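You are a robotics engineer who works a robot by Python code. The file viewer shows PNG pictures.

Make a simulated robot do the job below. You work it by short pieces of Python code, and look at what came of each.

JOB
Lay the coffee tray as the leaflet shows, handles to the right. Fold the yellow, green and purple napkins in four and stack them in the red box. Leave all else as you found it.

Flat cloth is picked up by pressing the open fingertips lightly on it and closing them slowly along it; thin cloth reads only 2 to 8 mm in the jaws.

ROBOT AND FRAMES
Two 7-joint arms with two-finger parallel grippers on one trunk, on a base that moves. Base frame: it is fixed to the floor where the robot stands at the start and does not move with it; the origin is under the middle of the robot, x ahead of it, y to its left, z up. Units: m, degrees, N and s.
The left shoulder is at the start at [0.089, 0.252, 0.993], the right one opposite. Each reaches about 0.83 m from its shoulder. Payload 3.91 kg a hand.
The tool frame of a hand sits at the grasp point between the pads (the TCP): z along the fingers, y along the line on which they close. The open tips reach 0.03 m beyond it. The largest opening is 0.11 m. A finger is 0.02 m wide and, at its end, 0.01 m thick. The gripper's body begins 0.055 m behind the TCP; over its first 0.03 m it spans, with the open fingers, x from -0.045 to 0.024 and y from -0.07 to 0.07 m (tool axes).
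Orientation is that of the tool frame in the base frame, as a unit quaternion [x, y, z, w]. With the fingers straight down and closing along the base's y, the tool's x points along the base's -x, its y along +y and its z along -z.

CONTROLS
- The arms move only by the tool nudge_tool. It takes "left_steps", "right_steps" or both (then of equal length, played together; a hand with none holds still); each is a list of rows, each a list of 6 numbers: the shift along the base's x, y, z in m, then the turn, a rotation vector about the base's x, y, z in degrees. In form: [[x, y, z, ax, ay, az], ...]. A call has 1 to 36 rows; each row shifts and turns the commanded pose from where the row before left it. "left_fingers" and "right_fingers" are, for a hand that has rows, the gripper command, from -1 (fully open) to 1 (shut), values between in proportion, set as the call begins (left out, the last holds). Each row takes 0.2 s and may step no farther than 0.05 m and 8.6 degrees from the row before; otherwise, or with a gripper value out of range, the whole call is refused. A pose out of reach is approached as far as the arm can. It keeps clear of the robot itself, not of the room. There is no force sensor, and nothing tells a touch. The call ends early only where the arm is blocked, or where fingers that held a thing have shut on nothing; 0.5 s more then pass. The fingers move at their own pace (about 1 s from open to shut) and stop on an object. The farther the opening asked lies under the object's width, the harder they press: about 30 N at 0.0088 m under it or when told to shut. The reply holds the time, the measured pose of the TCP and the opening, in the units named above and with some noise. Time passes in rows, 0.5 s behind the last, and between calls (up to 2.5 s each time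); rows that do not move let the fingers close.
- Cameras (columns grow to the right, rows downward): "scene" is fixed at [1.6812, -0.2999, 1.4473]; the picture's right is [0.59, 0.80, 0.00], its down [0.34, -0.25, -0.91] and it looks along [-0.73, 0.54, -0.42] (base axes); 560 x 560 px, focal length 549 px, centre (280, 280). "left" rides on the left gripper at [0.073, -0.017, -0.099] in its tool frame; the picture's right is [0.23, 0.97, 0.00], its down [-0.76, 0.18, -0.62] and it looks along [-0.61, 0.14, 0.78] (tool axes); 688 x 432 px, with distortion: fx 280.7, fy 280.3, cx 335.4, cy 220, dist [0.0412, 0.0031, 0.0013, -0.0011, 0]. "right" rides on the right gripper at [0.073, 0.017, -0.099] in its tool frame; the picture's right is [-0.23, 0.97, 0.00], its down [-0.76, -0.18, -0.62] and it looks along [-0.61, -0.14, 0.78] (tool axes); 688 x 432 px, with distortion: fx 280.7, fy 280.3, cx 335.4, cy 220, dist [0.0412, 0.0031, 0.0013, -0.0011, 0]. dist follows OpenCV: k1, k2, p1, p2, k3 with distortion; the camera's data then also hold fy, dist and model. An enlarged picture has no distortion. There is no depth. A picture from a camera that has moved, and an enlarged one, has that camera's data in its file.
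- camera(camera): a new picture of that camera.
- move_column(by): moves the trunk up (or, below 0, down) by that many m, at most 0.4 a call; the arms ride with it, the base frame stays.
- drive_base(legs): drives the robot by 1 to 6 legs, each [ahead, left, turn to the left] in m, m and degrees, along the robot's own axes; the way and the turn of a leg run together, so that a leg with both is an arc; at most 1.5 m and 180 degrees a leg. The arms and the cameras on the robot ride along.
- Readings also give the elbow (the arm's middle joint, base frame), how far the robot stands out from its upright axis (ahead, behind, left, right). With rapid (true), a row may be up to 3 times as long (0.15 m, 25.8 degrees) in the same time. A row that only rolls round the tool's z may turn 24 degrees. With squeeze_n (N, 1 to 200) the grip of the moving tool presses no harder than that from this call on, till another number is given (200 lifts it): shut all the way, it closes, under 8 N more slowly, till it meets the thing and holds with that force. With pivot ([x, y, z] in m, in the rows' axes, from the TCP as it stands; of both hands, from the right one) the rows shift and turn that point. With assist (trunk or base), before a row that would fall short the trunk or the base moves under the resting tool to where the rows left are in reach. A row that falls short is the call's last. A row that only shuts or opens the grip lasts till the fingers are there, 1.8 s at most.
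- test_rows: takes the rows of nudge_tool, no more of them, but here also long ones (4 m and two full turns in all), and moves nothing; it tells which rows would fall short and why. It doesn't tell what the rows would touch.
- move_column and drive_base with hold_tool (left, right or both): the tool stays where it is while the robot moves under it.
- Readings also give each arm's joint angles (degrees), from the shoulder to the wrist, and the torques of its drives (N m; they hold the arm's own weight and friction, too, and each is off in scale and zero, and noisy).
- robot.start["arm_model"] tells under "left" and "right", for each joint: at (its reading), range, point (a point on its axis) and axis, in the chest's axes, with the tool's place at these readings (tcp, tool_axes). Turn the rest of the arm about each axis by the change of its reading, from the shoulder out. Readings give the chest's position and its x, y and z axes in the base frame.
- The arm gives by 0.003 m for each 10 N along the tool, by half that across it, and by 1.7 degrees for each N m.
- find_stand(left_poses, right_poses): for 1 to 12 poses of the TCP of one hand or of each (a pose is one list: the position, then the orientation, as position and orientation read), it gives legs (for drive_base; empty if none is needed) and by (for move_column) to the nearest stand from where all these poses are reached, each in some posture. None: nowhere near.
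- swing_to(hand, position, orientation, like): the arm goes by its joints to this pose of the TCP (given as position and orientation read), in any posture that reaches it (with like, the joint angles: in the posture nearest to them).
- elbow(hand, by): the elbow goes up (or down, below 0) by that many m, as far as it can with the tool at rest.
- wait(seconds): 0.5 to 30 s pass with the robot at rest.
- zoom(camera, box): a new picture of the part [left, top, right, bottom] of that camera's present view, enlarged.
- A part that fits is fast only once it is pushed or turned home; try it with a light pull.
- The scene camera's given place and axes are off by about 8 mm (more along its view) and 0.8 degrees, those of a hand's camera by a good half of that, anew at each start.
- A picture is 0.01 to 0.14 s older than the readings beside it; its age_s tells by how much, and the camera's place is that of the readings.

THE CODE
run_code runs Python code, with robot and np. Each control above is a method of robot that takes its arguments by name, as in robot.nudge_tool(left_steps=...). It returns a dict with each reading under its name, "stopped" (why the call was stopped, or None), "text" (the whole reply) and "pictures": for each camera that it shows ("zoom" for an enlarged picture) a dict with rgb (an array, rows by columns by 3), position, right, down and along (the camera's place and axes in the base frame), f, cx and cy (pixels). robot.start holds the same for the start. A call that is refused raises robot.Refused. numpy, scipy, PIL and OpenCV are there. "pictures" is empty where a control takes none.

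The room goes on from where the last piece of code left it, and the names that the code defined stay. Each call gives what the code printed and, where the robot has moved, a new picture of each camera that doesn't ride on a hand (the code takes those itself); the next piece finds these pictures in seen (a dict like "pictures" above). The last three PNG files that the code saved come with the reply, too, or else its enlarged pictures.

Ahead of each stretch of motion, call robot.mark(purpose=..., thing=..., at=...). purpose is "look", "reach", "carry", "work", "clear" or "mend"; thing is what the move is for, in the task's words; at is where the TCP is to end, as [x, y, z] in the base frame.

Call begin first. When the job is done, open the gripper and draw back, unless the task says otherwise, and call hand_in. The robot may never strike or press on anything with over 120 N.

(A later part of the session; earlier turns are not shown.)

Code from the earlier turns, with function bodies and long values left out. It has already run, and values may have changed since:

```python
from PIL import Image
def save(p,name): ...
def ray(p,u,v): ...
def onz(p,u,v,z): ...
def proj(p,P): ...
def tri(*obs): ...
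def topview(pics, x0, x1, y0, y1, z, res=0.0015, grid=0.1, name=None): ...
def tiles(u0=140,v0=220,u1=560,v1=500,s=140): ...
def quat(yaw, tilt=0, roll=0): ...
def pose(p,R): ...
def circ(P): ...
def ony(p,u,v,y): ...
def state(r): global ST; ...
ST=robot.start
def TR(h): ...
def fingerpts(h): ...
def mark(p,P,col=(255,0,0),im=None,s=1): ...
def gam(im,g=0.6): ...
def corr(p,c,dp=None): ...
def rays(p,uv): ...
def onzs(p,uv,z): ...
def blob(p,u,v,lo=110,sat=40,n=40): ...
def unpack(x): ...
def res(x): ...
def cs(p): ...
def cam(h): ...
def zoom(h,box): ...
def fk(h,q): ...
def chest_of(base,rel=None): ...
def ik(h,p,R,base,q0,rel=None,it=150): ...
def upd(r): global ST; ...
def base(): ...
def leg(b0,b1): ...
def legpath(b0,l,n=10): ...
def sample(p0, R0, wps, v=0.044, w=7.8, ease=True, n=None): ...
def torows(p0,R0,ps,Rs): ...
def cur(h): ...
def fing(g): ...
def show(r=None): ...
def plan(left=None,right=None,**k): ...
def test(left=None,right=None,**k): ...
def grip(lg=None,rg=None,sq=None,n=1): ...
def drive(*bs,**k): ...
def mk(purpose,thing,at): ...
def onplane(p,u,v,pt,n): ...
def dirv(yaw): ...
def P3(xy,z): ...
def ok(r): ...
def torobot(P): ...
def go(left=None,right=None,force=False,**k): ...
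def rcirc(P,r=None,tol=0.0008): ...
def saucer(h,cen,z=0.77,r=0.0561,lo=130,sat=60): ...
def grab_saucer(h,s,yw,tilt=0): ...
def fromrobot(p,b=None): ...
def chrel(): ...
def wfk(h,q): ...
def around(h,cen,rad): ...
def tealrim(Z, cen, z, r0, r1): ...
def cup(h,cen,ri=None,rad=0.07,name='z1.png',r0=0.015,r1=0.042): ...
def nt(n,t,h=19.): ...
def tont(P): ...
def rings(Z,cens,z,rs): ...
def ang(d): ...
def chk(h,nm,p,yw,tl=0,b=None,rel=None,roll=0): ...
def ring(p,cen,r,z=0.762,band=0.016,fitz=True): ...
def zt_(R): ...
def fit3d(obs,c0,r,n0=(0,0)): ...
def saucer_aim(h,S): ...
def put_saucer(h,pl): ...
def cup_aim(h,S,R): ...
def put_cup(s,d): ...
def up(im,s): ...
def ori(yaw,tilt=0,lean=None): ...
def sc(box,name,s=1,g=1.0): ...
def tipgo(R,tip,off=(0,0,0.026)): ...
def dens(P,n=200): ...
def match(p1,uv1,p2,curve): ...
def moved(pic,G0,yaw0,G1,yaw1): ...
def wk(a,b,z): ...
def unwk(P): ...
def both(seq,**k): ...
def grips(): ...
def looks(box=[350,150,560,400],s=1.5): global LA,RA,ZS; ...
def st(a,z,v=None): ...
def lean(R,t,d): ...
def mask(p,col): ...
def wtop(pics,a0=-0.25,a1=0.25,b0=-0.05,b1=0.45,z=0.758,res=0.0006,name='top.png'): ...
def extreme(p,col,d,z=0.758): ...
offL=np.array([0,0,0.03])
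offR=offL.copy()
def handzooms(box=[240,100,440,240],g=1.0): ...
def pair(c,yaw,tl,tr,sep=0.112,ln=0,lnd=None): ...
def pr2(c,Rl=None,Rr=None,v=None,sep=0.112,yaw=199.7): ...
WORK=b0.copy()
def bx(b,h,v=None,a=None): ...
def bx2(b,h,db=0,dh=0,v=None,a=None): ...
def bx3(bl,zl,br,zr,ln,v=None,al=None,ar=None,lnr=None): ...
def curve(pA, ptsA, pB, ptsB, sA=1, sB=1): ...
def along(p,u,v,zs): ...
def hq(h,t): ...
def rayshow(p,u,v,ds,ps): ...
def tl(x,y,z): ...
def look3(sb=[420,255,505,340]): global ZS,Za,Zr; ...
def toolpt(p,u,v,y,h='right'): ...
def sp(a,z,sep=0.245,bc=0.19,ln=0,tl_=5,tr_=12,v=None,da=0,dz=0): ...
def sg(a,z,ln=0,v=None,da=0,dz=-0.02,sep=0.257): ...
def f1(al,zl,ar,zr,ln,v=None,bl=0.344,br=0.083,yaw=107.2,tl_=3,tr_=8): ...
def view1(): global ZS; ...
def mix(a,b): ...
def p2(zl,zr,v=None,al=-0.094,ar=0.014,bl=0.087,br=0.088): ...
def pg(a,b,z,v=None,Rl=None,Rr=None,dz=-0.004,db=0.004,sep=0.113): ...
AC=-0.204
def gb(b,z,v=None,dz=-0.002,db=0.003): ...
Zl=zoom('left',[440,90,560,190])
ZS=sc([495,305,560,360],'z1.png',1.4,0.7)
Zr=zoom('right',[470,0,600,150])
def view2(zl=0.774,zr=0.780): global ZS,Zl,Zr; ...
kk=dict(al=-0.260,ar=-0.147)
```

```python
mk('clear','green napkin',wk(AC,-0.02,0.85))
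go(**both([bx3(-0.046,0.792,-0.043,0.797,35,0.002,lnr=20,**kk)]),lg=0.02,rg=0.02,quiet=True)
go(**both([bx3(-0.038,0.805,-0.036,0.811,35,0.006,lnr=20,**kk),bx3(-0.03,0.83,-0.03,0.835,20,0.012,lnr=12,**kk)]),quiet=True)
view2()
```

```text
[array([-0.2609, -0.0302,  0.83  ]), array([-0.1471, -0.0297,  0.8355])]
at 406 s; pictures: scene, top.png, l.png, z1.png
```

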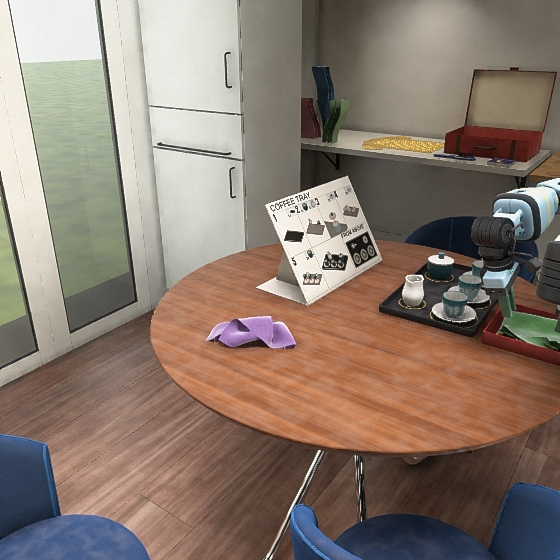

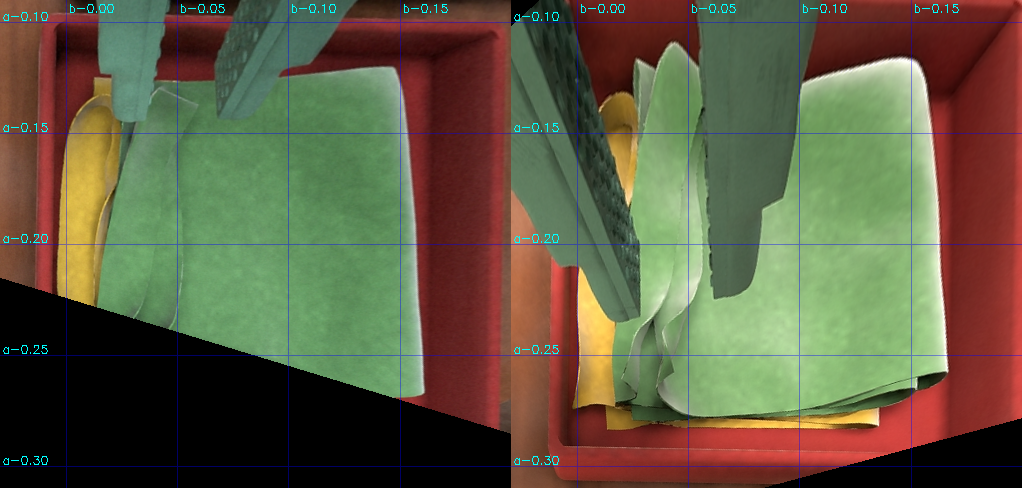

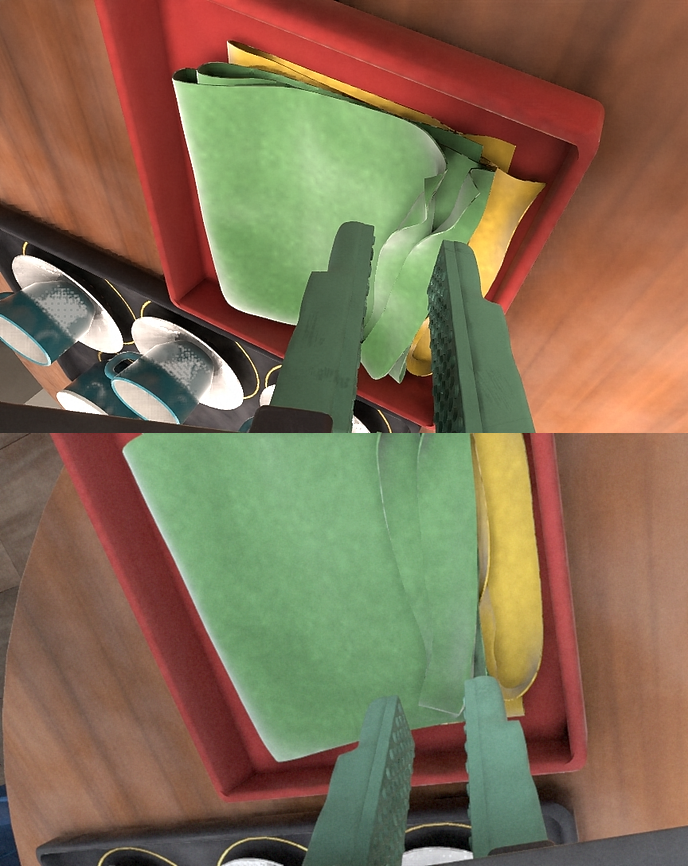

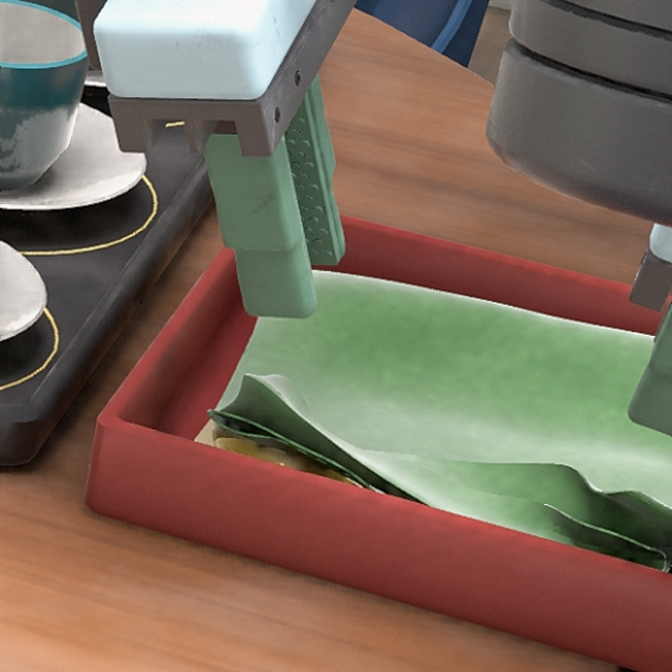

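```python
Zl=zoom('left',[250,110,420,290]); Zr=zoom('right',[230,0,400,200])
Image.fromarray(up(gam(Zl['rgb'],1.3),1.5)).save('a.png'); Image.fromarray(up(gam(Zr['rgb'],1.0),1.5)).save('b.png')
ZS=sc([490,305,560,360],'z1.png',1.5,0.8)
```

```text
at 406 s; pictures: a.png, b.png, z1.png
```

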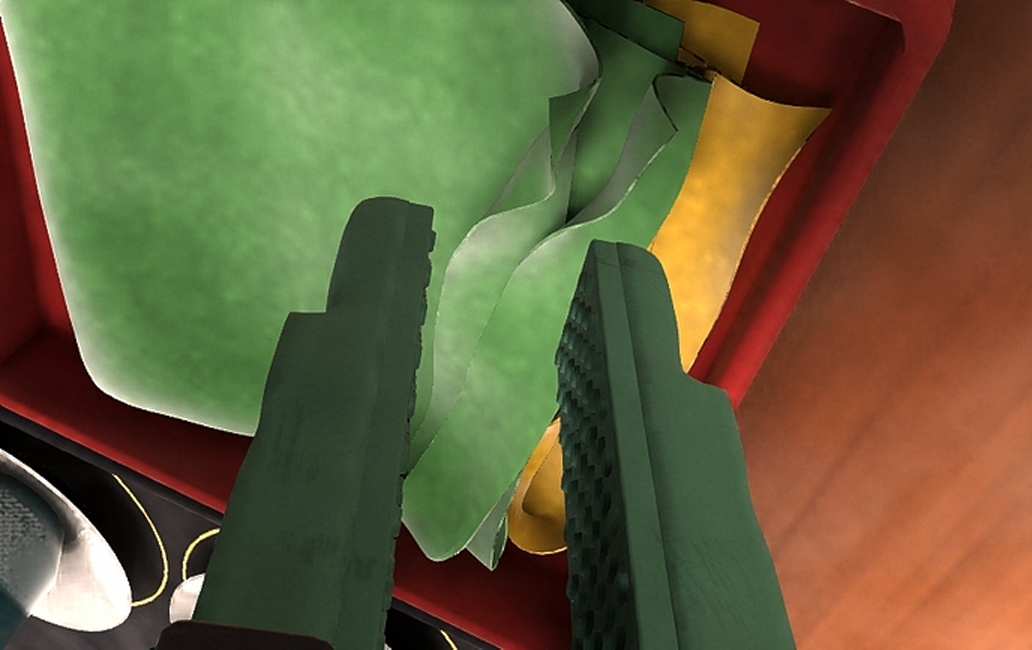

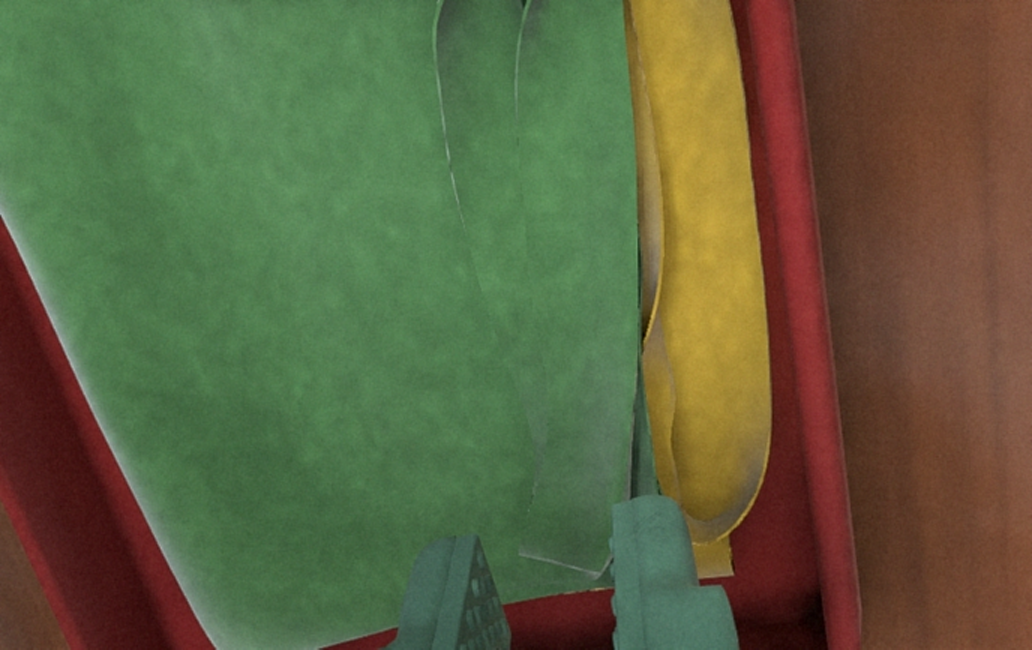

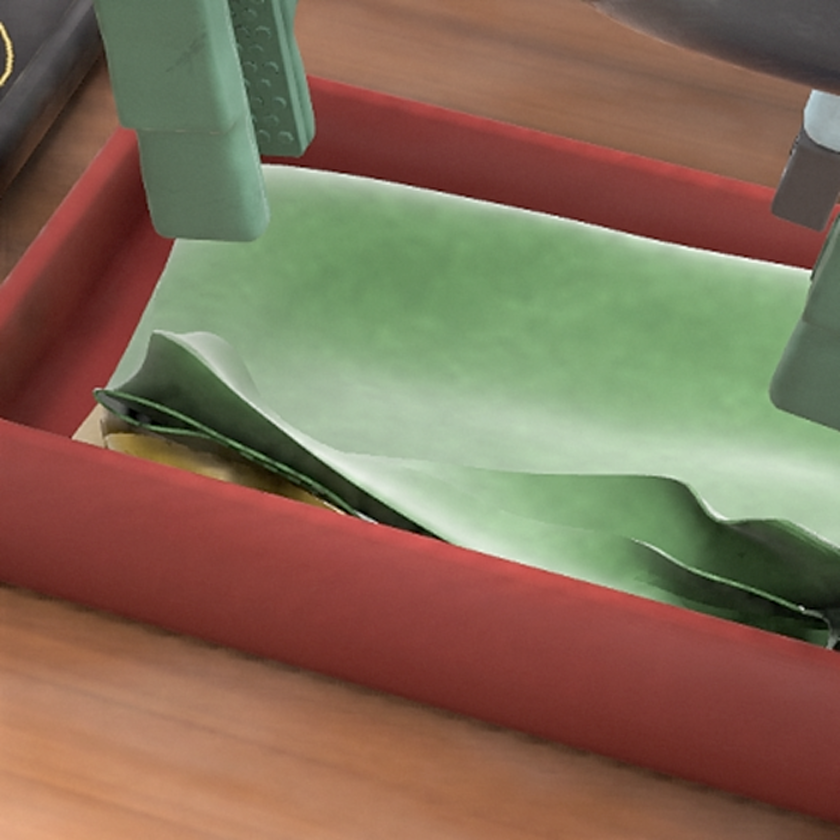

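```python
RS=quat(198.7,4)
RRw=quat(185,0)
def ls(a,b,z,v=None,R=None):
    R=RS if R is None else R
    return (tipgo(R,wk(a,b,z),offL),R)+((v,) if v else ())
mk('mend','green napkin, smooth the turned-back edge',tipgo(RS,wk(-0.24,-0.025,0.778),offL))
go(left=[ls(-0.25,-0.07,0.82),ls(-0.243,-0.078,0.79,0.012),ls(-0.243,-0.072,0.777,0.006)],right=[(tipgo(RRw,wk(-0.04,-0.10,0.93),offR),RRw)],lg=0.0,rg=0.026,quiet=True)
Zl=zoom('left',[200,60,500,290]); Image.fromarray(up(gam(Zl['rgb'],1.2),1.4)).save('a.png')
ZS=sc([490,305,560,360],'z1.png',1.4,0.8)
print([unwk(g) for g in grips()])
```

```text
[array([-0.243 , -0.0717,  0.7767]), array([-0.0395, -0.1007,  0.9304])]
at 408 s; pictures: scene, a.png, z1.png
```

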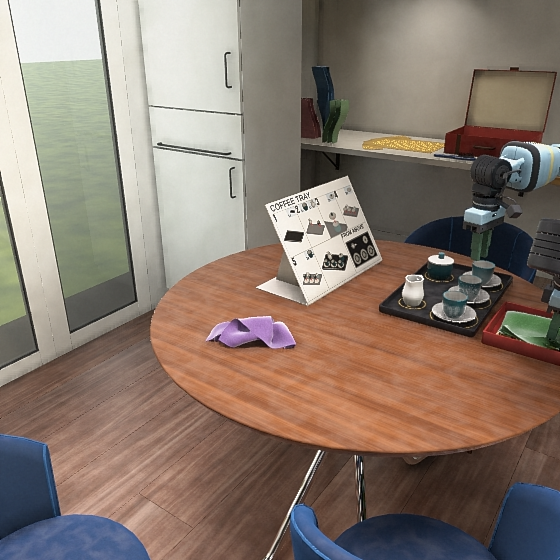

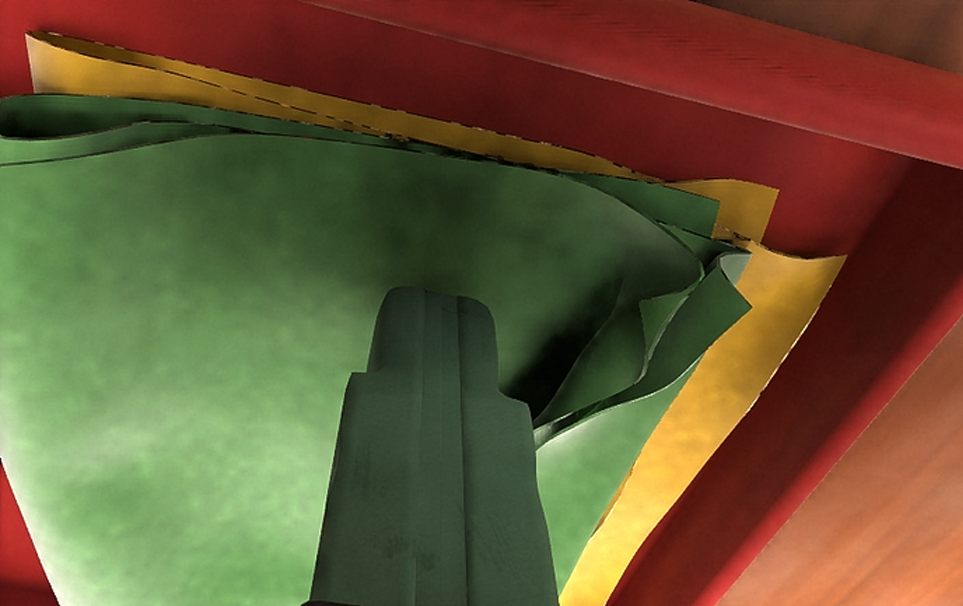

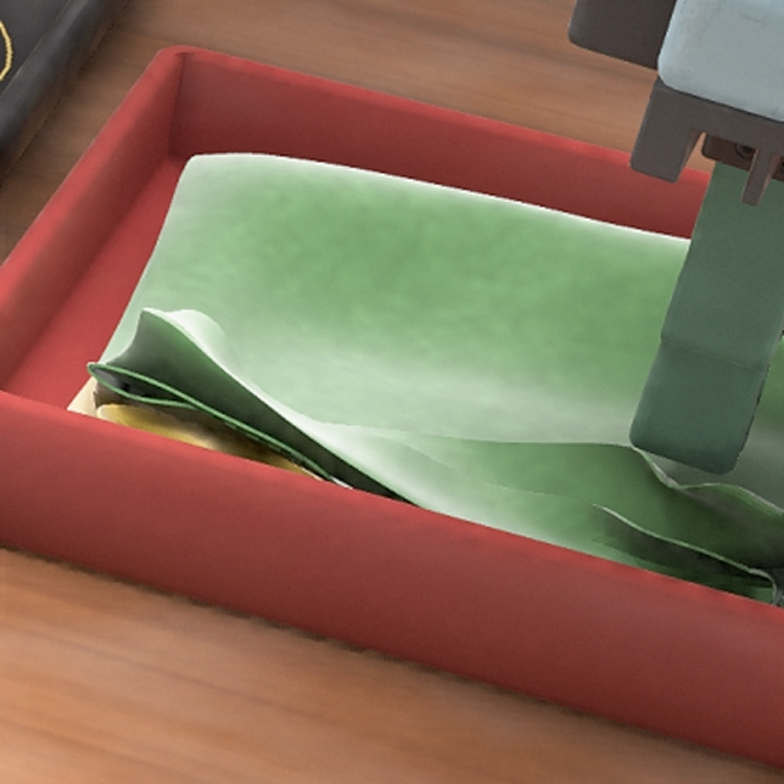

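```python
Zl0=Zl
go(left=[ls(-0.243,-0.064,0.771,0.005),ls(-0.240,-0.024,0.771,0.008)],quiet=True)
Zl=zoom('left',[200,60,500,290]); Image.fromarray(up(gam(Zl['rgb'],1.1),1.4)).save('a.png')
ZS=sc([490,305,560,360],'z1.png',1.4,0.8)
print([unwk(g) for g in grips()])
```

```text
[array([-0.2402, -0.0237,  0.7705]), array([-0.0397, -0.1007,  0.9301])]
at 410 s; pictures: scene, a.png, z1.png
```

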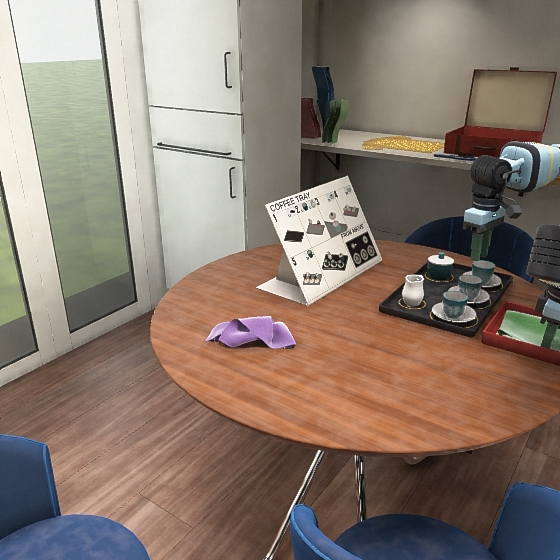

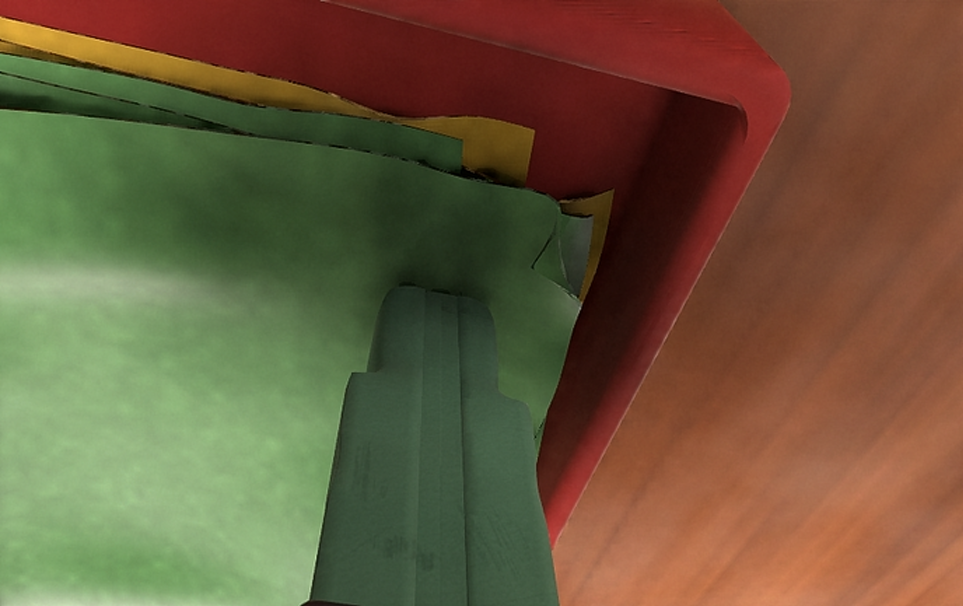

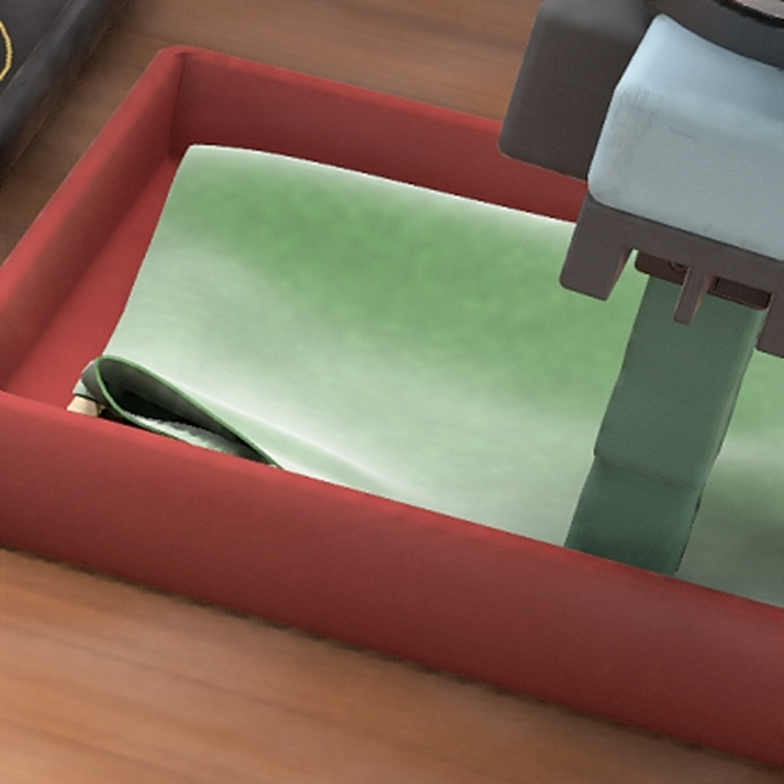

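```python
mk('clear','green napkin',tipgo(RS,wk(-0.22,0.0,0.88),offL))
go(left=[ls(-0.240,-0.024,0.80,0.015),ls(-0.225,-0.02,0.88,0.03,quat(198.7,4))],lg=0.03,quiet=True)
Zl=zoom('left',[100,0,440,260]); Image.fromarray(up(gam(Zl['rgb'],1.0),1.4)).save('a.png')
wtop([Zl],a0=-0.31,a1=-0.09,b0=-0.20,b1=0.03,z=0.772,res=0.00035,name='b.png')
ZS=sc([480,295,560,365],'z1.png',1.4,0.8)
```

```text
at 412 s; pictures: scene, a.png, b.png, z1.png
```

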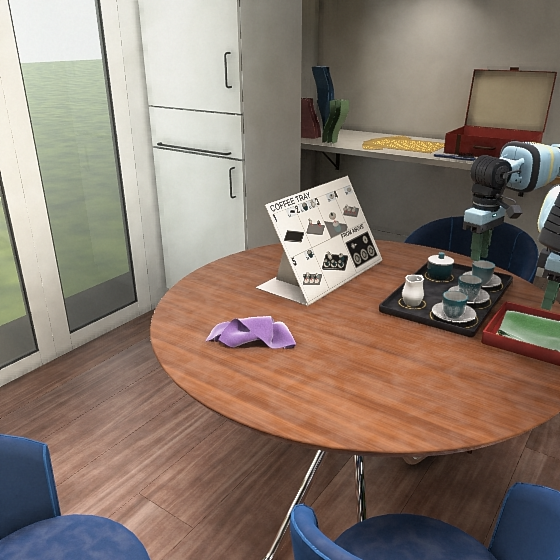

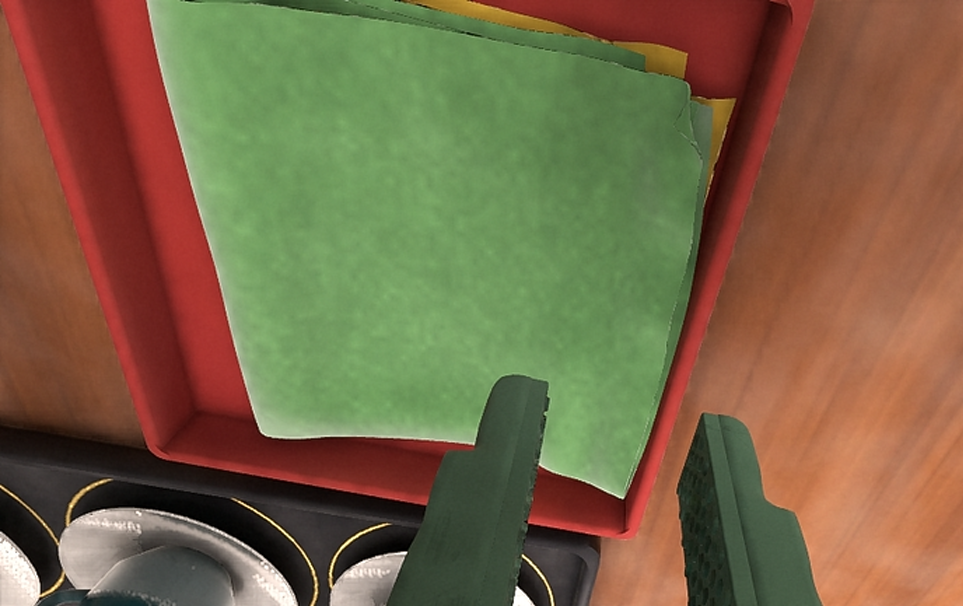

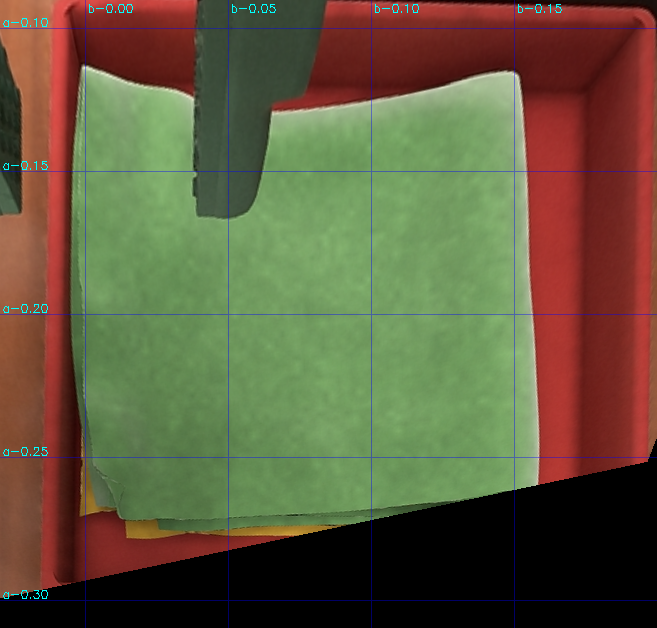

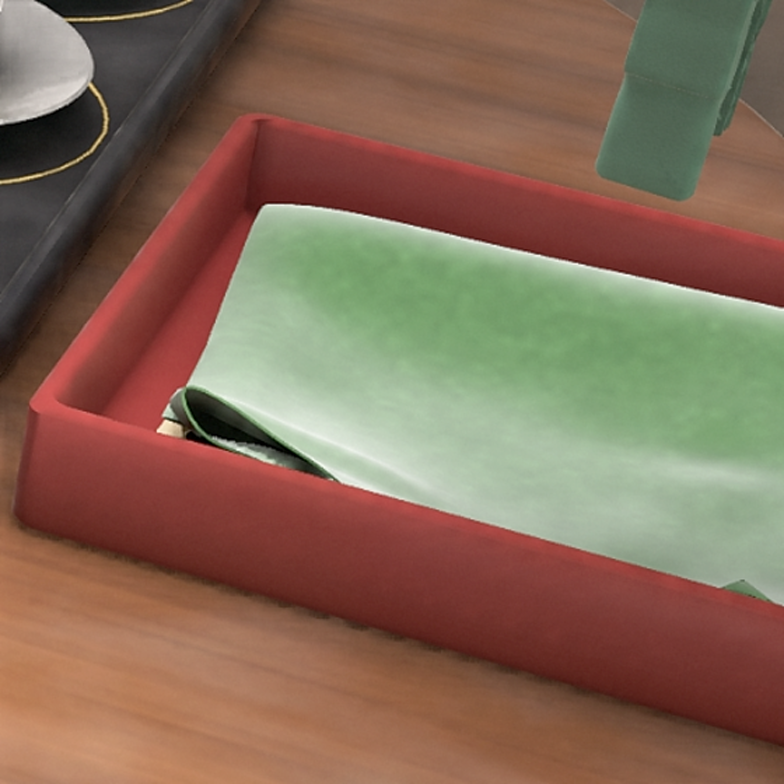

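```python
q0=[122,0,-111,46,102,-72,42]
for st in [WORK,np.array([1.40,0.905,200.]),np.array([1.39,0.905,192.]),np.array([1.37,0.90,190.])]:
    for t in (20,30,40,50):
        R=quat(192,t); q,e,el=ik('left',tipgo(R,wk(0.285,0.265,0.76),offL),R,st,q0)
        print(st,t,round(e,3),q.round())
for t in (25,40):
    R=quat(195,t); p=tipgo(R,wk(0.285,0.265,0.76),offL)
    print(robot.find_stand(left_poses=[list(map(float,np.r_[p,R.as_quat()]))])['text'])
```

```text
[   1.4305    0.9104 -156.6   ] 20 0.03 [ 112.    4. -104.   14.  102.  -53.   -1.]
[   1.4305    0.9104 -156.6   ] 30 0.005 [ 111.    3. -102.   11.  103.  -47.   -4.]
[   1.4305    0.9104 -156.6   ] 40 0.0 [ 114.   16. -111.   39.   90.  -31.   20.]
[   1.4305    0.9104 -156.6   ] 50 0.0 [ 116.   20. -119.   50.   65.  -19.   51.]
[  1.4     0.905 200.   ] 20 0.0 [ 115.   15. -107.   29.  101.  -56.    6.]
[  1.4     0.905 200.   ] 30 0.0 [ 118.   24. -113.   51.   91.  -41.   23.]
[  1.4     0.905 200.   ] 40 0.0 [ 120.   29. -119.   62.   74.  -29.   44.]
[  1.4     0.905 200.   ] 50 0.0 [ 118.   32. -119.   69.   43.  -24.   72.]
[  1.39    0.905 192.   ] 20 0.0 [ 121.   36. -114.   56.   96.  -51.   22.]
[  1.39    0.905 192.   ] 30 0.0 [ 123.   41. -119.   69.   83.  -39.   36.]
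[  1.39    0.905 192.   ] 40 0.0 [ 125.   44. -124.   77.   62.  -29.   58.]
[  1.39    0.905 192.   ] 50 0.0 [ 120.   48. -120.   82.   31.  -28.   82.]
[  1.37   0.9  190.  ] 20 0.0 [ 124.   43. -117.   68.   92.  -50.   29.]
[  1.37   0.9  190.  ] 30 0.0 [ 126.   48. -122.   78.   77.  -38.   44.]
[  1.37   0.9  190.  ] 40 0.0 [ 127.   51. -126.   85.   54.  -31.   65.]
[  1.37   0.9  190.  ] 50 0.0 [ 121.   54. -122.   90.   26.  -31.   87.]
legs: [[0.225, 0.0, 0.0], [0.0, 0.0, -15.0]]
by: 0.0
legs: [[0.225, 0.0, 0.0]]
by: -0.1
at 412 s; pictures: scene
```

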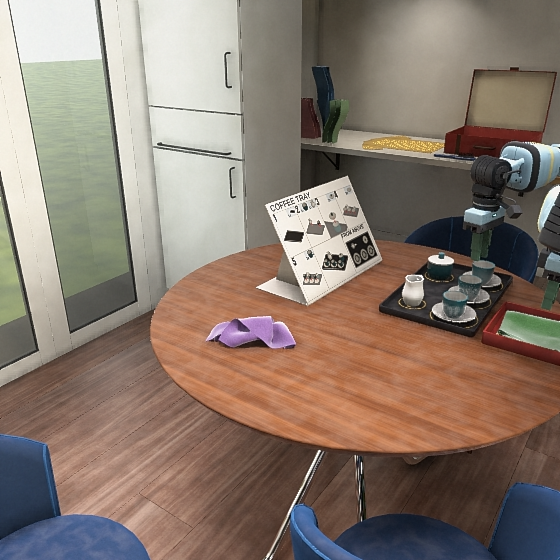

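```python
WORK2=np.array([1.425,0.912,-160.5])
mk('reach','purple napkin',wk(-0.10,0.02,0.91))
drive(WORK2)
RLq=quat(197,28); RW=quat(130,-25)
mk('reach','purple napkin',tipgo(RLq,wk(0.28,0.265,0.765),offL))
go(left=[(tipgo(quat(197,15),wk(0.03,0.19,0.89),offL),quat(197,15)),(tipgo(RLq,wk(0.225,0.27,0.855),offL),RLq)],right=[(tipgo(RW,wk(0.0,-0.06,0.94),offR),RW)],lg=0.034)
LA=cam('left'); PL=zoom('left',[230,40,470,290]); Image.fromarray(LA['rgb']).save('l.png'); Image.fromarray(up(PL['rgb'],1.7)).save('a.png')
ZP=sc([200,283,302,385],'z1.png',1.6,0.85)
```

```text
t 413.6 stopped None base [1.4279, 0.9122, -160.3] chest [1.3726, 0.8946, 1.0891]
  left [1.0408, 0.7631, 0.9091] yaw -165.4 tilt 4.2 gap 0.0301 q [137.6, 16.1, -102.9, 113.1, 97.2, -76.5, 90.0] elb [1.164, 0.4859, 1.165]
  right [0.8387, 0.7905, 0.9599] yaw -179.2 tilt 0.3 gap 0.0258 q [135.0, 15.8, -100.1, 71.9, -75.2, 88.2, -106.6] elb [0.95, 1.079, 1.152]
stands out [0.65, 0.31, 0.38, 0.39]
t 416.4 stopped None base [1.4276, 0.9118, -160.3] chest [1.3729, 0.8948, 1.0902]
  left [0.8332, 0.4192, 0.8814] yaw -163.1 tilt 28.1 gap 0.0339 q [127.5, 33.8, -107.7, 68.8, 83.1, -55.4, 37.5] elb [1.219, 0.4021, 1.103]
  right [0.9121, 0.8121, 0.9672] yaw -230.0 tilt 25.0 gap 0.0258 q [132.2, 31.7, -95.5, 92.1, -60.8, 74.5, -53.3] elb [0.9459, 1.17, 1.1341]
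at 416 s; pictures: scene, l.png, a.png, z1.png
```

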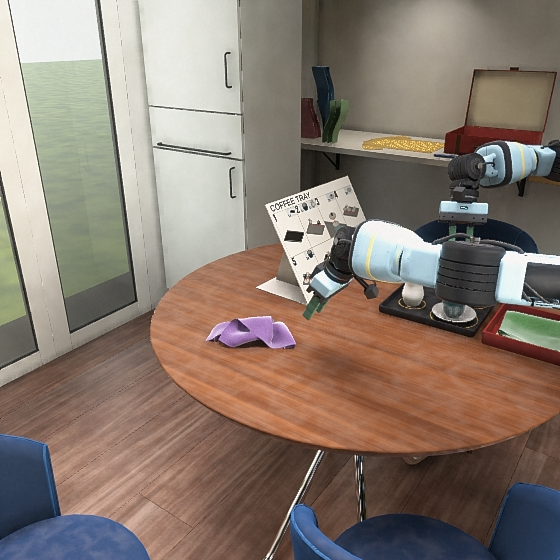

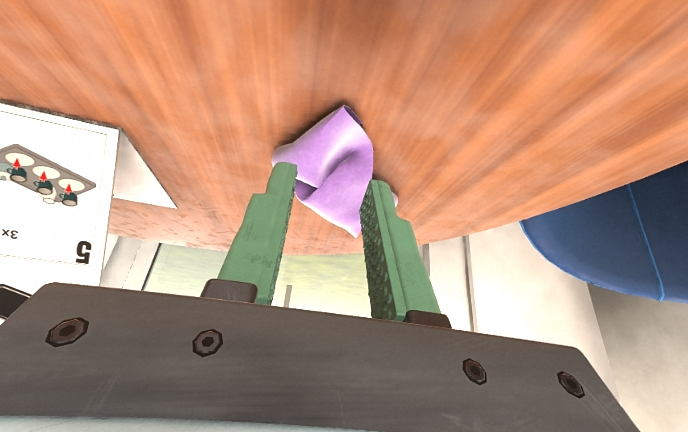

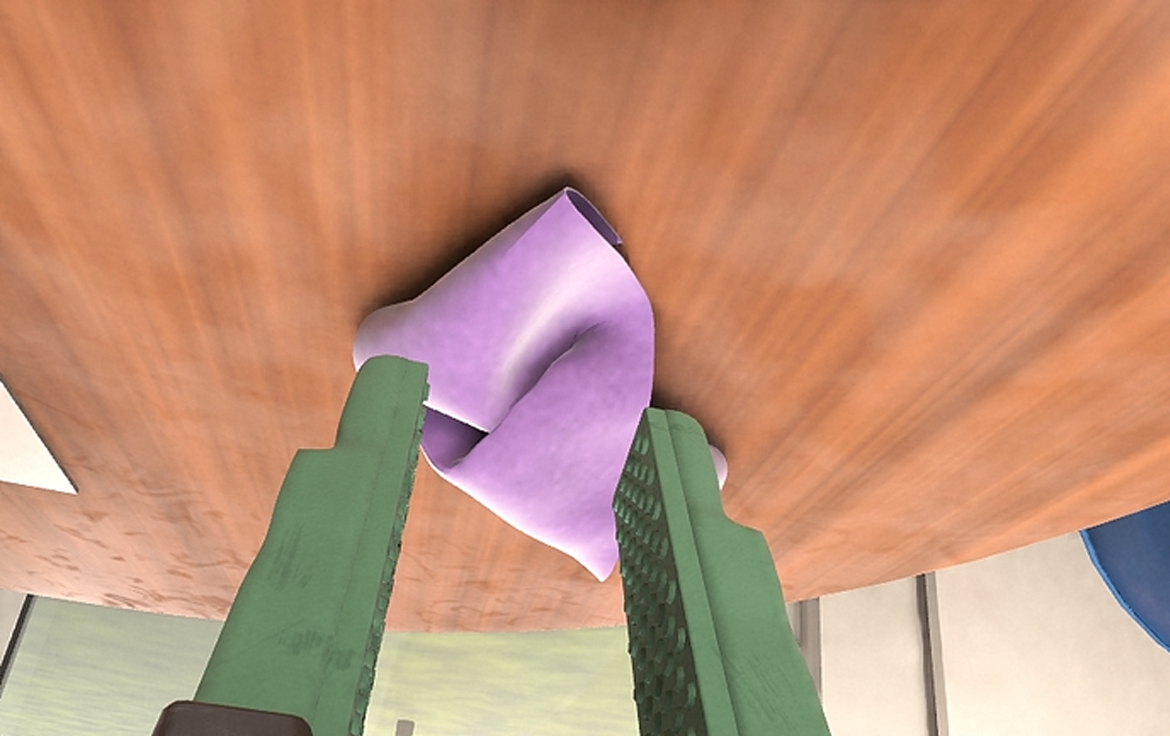

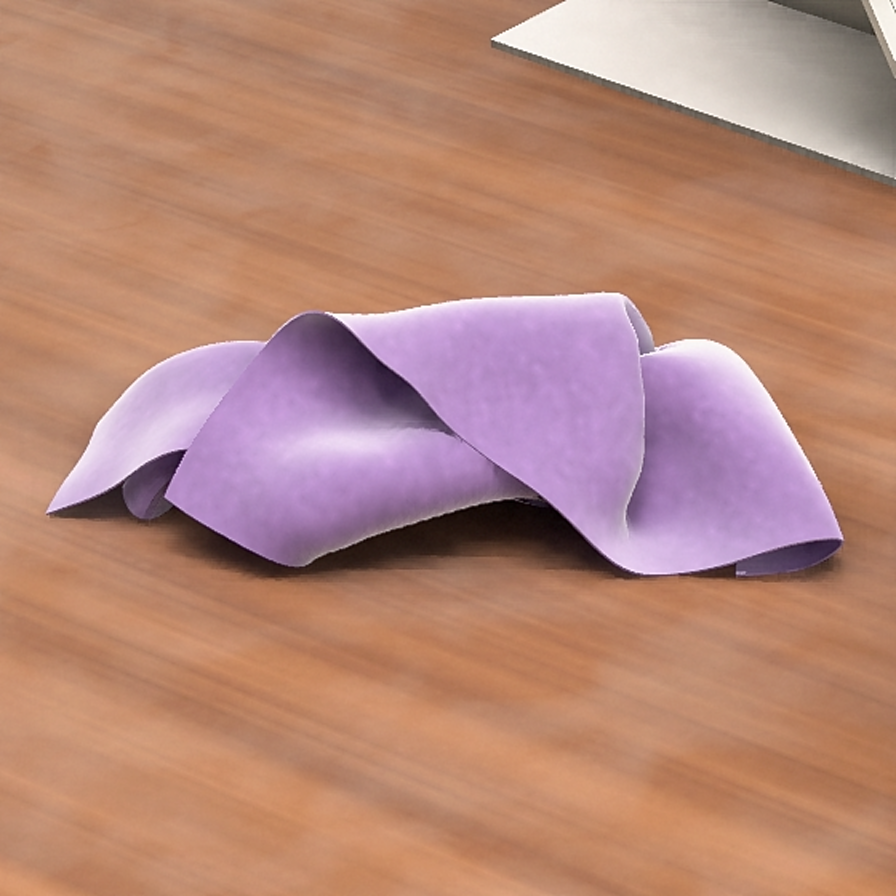

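```python
gl,gr=grips()
Zt=sc([290,280,350,340],'z2.png',1.0)
RLc=TR('left')[1]
print('tip',proj(Zt,[gl+RLc.apply([x,0.027,0]) for x in(0.01,-0.01)]))
for nm,(l,r) in dict(f=((568,189),(842,541)),P3=((623,244),(738,575)),h=((652,300),(640,574)),arch=((603,580),(315,312))).items():
    X,e=tri((PL,l[0]/1.7,l[1]/1.7),(ZP,r[0]/1.6+5,r[1]/1.6+4)); print(nm,unwk(X),np.round(e,4), unwk(onz(PL,l[0]/1.7,l[1]/1.7,0.755)))
print(unwk(onz(PL,415/1.7,298/1.7,0.765)),unwk(onz(PL,600/1.7,325/1.7,0.765)))
```

```text
tip [[179.8245 402.7904]
 [120.2172 347.6379]]
f [0.2625 0.2749 0.7637] [0.0021 0.0021] [0.2681 0.2756 0.755 ]
P3 [0.2843 0.2942 0.7562] [0.0011 0.0011] [0.284  0.2944 0.755 ]
h [0.3065 0.3086 0.7558] [0.0016 0.0016] [0.305  0.3086 0.755 ]
arch [0.4084 0.3193 0.8107] [0.0016 0.0016] [0.5508 0.3477 0.755 ]
[0.3111 0.2374 0.765 ] [0.3085 0.2938 0.765 ]
at 416 s; pictures: z2.png
```

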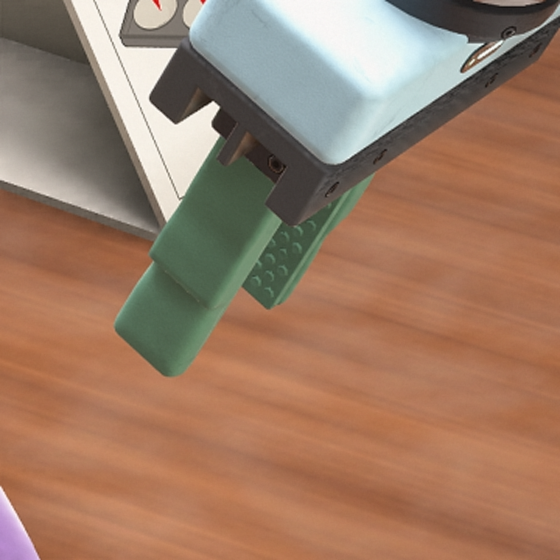

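```python
RLq=quat(199.7,30)
p=[(tipgo(RLq,wk(0.275,0.275,0.80),offL),RLq,0.025),(tipgo(RLq,wk(0.291,0.275,0.772),offL),RLq,0.012),(tipgo(RLq,wk(0.292,0.275,0.7585),offL),RLq,0.005)]
mk('reach','purple napkin, near end',p[-1][0])
go(left=p,lg=0.024)
print([unwk(g) for g in grips()])
Za=zoom('left',[240,100,440,250]); Image.fromarray(up(Za['rgb'],1.3)).save('a.png')
ZS=sc([255,300,325,370],'z1.png',1.2,0.9)
```

```text
t 418.6 stopped None base [1.4276, 0.9118, -160.3] chest [1.373, 0.8948, 1.0902]
  left [0.772, 0.3923, 0.7849] yaw -160.5 tilt 30.0 gap 0.024 q [111.6, 15.1, -100.2, 27.7, 88.5, -46.8, 16.8] elb [1.155, 0.4889, 1.0201]
  right [0.9121, 0.8121, 0.9672] yaw -229.9 tilt 24.9 gap 0.0258 q [132.2, 31.7, -95.5, 92.1, -60.8, 74.6, -53.4] elb [0.9459, 1.17, 1.1341]
[array([0.292 , 0.2753, 0.7589]), array([-0.0007, -0.0607,  0.94  ])]
at 419 s; pictures: scene, a.png, z1.png
```

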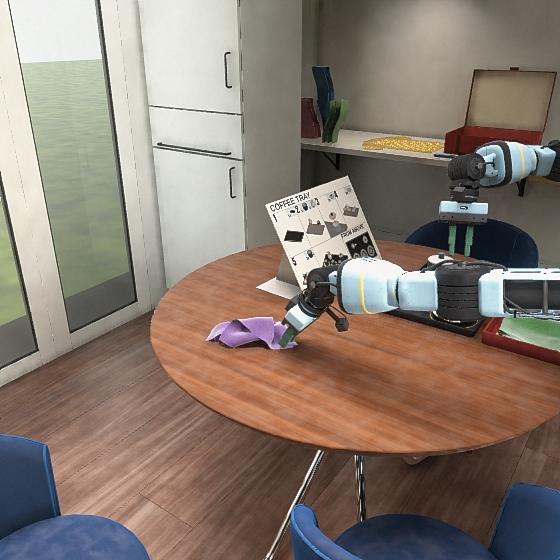

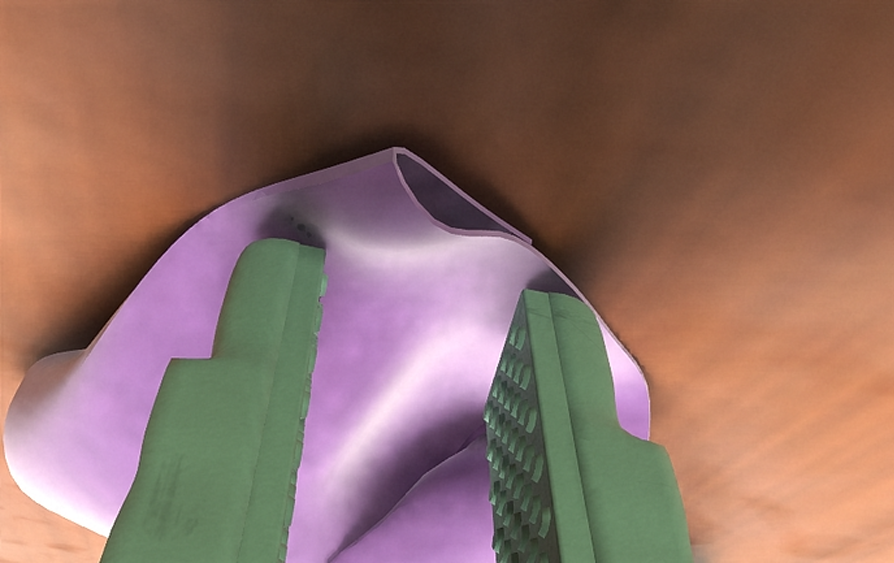

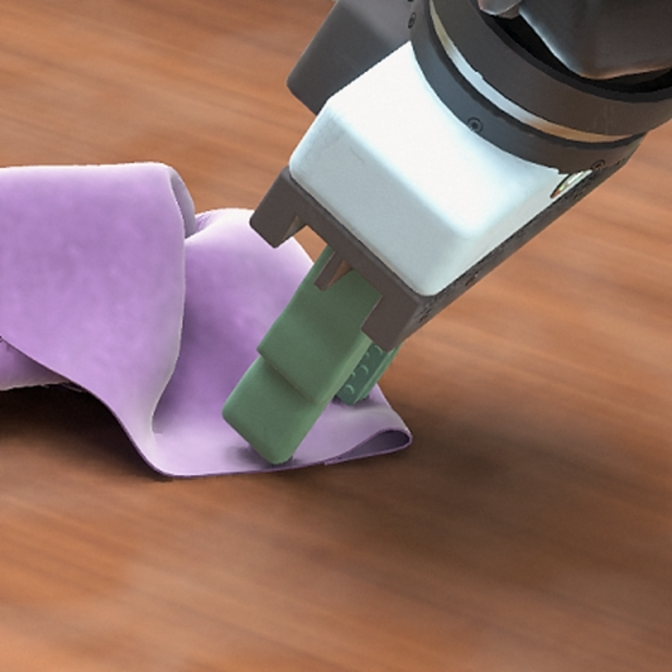

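```python
go(left=[(tipgo(RLq,wk(0.292,0.275,0.7562),offL),RLq,0.005)],quiet=True)
print([unwk(g) for g in grips()])
grip(lg=0.0,sq=200)
Za=zoom('left',[240,100,440,250]); Image.fromarray(up(Za['rgb'],1.3)).save('a.png')
if ST['left_finger_gap']>0.001:
    R1=quat(199.7,22);R2=quat(199.7,5)
    mk('carry','purple napkin, draw it into reach',tipgo(R2,wk(-0.01,0.25,0.825),offL))
    go(left=[(tipgo(RLq,wk(0.283,0.275,0.775),offL),RLq,0.012),(tipgo(R1,wk(0.20,0.27,0.80),offL),R1,0.03),(tipgo(R2,wk(-0.01,0.25,0.815),offL),R2,0.035)])
    looks([290,280,470,420],1.6)
```

```text
[array([0.2922, 0.2748, 0.758 ]), array([-0.0009, -0.0609,  0.9401])]
gaps 0.0019 0.0258 None
t 427.2 stopped None base [1.4276, 0.9118, -160.3] chest [1.3735, 0.8951, 1.0922]
  left [1.0368, 0.5137, 0.8456] yaw -160.0 tilt 5.2 gap 0.0019 q [131.9, 49.6, -112.2, 110.9, 86.9, -72.2, 61.5] elb [1.2979, 0.352, 1.1161]
  right [0.912, 0.8122, 0.9672] yaw -229.9 tilt 24.9 gap 0.0258 q [132.5, 31.6, -96.5, 92.0, -60.3, 73.9, -53.8] elb [0.947, 1.1699, 1.1381]
at 427 s; pictures: scene, a.png, l.png, z1.png
```

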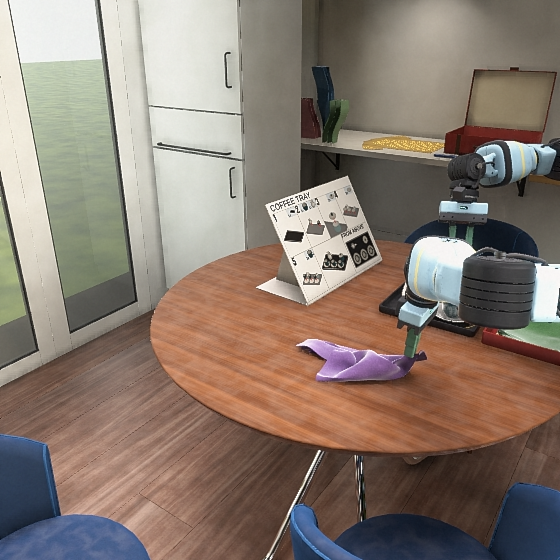

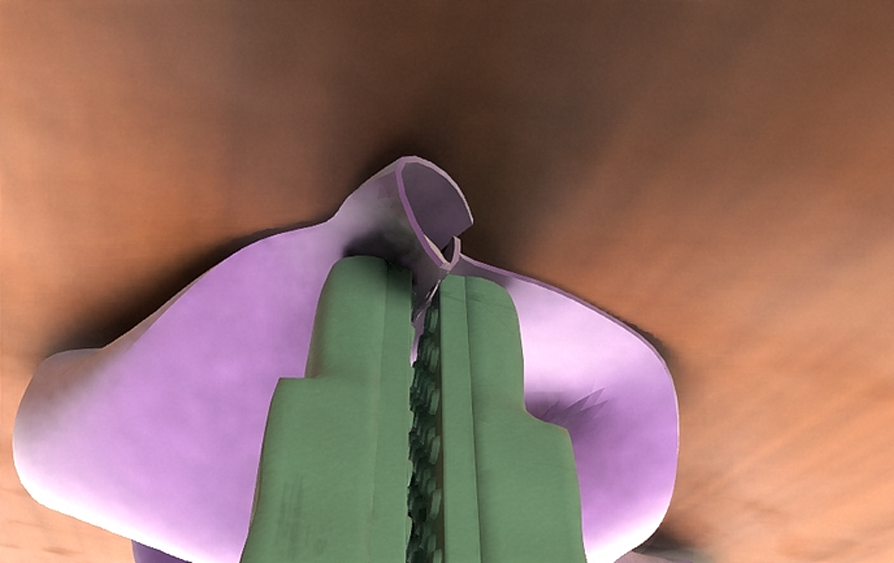

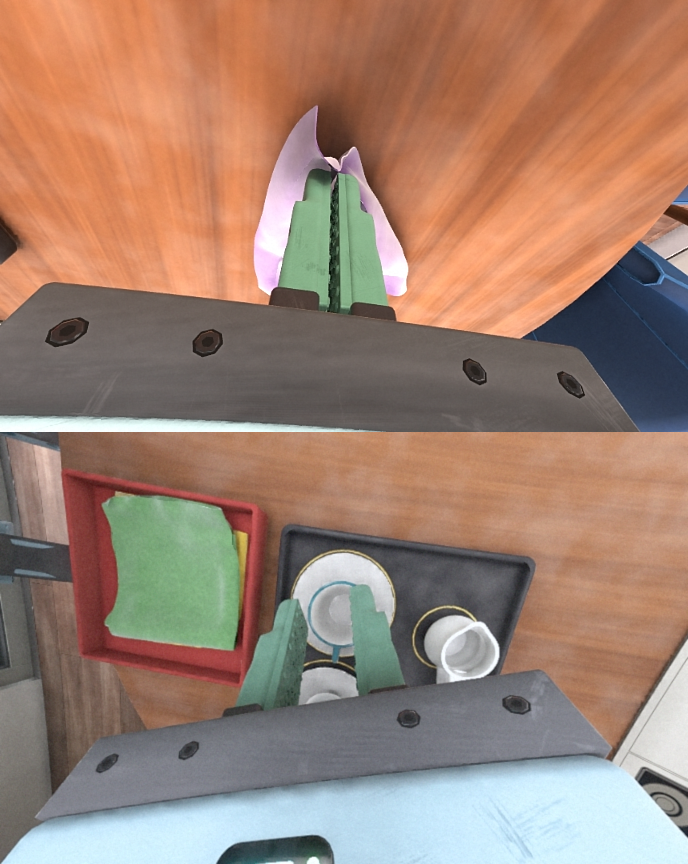

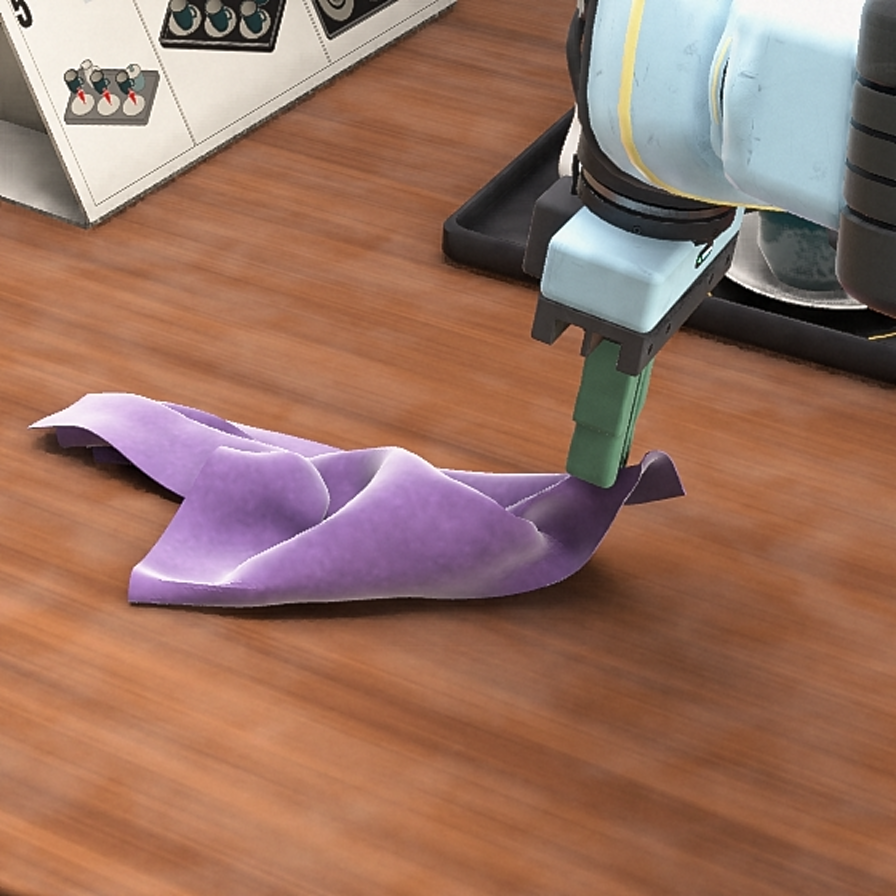

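```python
for nm,(u,v),z in [('P2',(130,602),0.756),('P1',(28,427),0.77),('P3',(685,495),0.805)]: print(nm,unwk(onz(ZS,u/1.6+3,v/1.6+4,z)))
R3=quat(222,3);R4=quat(232,2)
p=[(tipgo(R3,wk(-0.035,0.17,0.81),offL),R3,0.03),(tipgo(R4,wk(-0.055,0.115,0.795),offL),R4,0.02),(tipgo(R4,wk(-0.050,0.118,0.775),offL),R4,0.01),(tipgo(R4,wk(-0.040,0.125,0.759),offL),R4,0.008)]
mk('carry','purple napkin, draw it into reach',p[-1][0])
go(left=p,right=[(tipgo(quat(110,-20),wk(-0.06,-0.10,0.93),offR),quat(110,-20))])
looks([320,280,500,420],1.6)
```

```text
P2 [0.1531 0.367  0.756 ]
P1 [0.2558 0.2885 0.77  ]
P3 [-0.04    0.2275  0.805 ]
t 430.1 stopped None base [1.4276, 0.9118, -160.3] chest [1.3732, 0.8951, 1.0916]
  left [1.0205, 0.6421, 0.7897] yaw -127.9 tilt 1.9 gap 0.0019 q [124.8, 29.4, -112.4, 107.0, 85.1, -70.3, 110.9] elb [1.2009, 0.419, 1.0888]
  right [0.9591, 0.8697, 0.9589] yaw -250.1 tilt 19.9 gap 0.0258 q [139.2, 43.1, -101.8, 115.4, -70.4, 66.5, -21.7] elb [0.9668, 1.2371, 1.1571]
at 430 s; pictures: scene, l.png, z1.png
```

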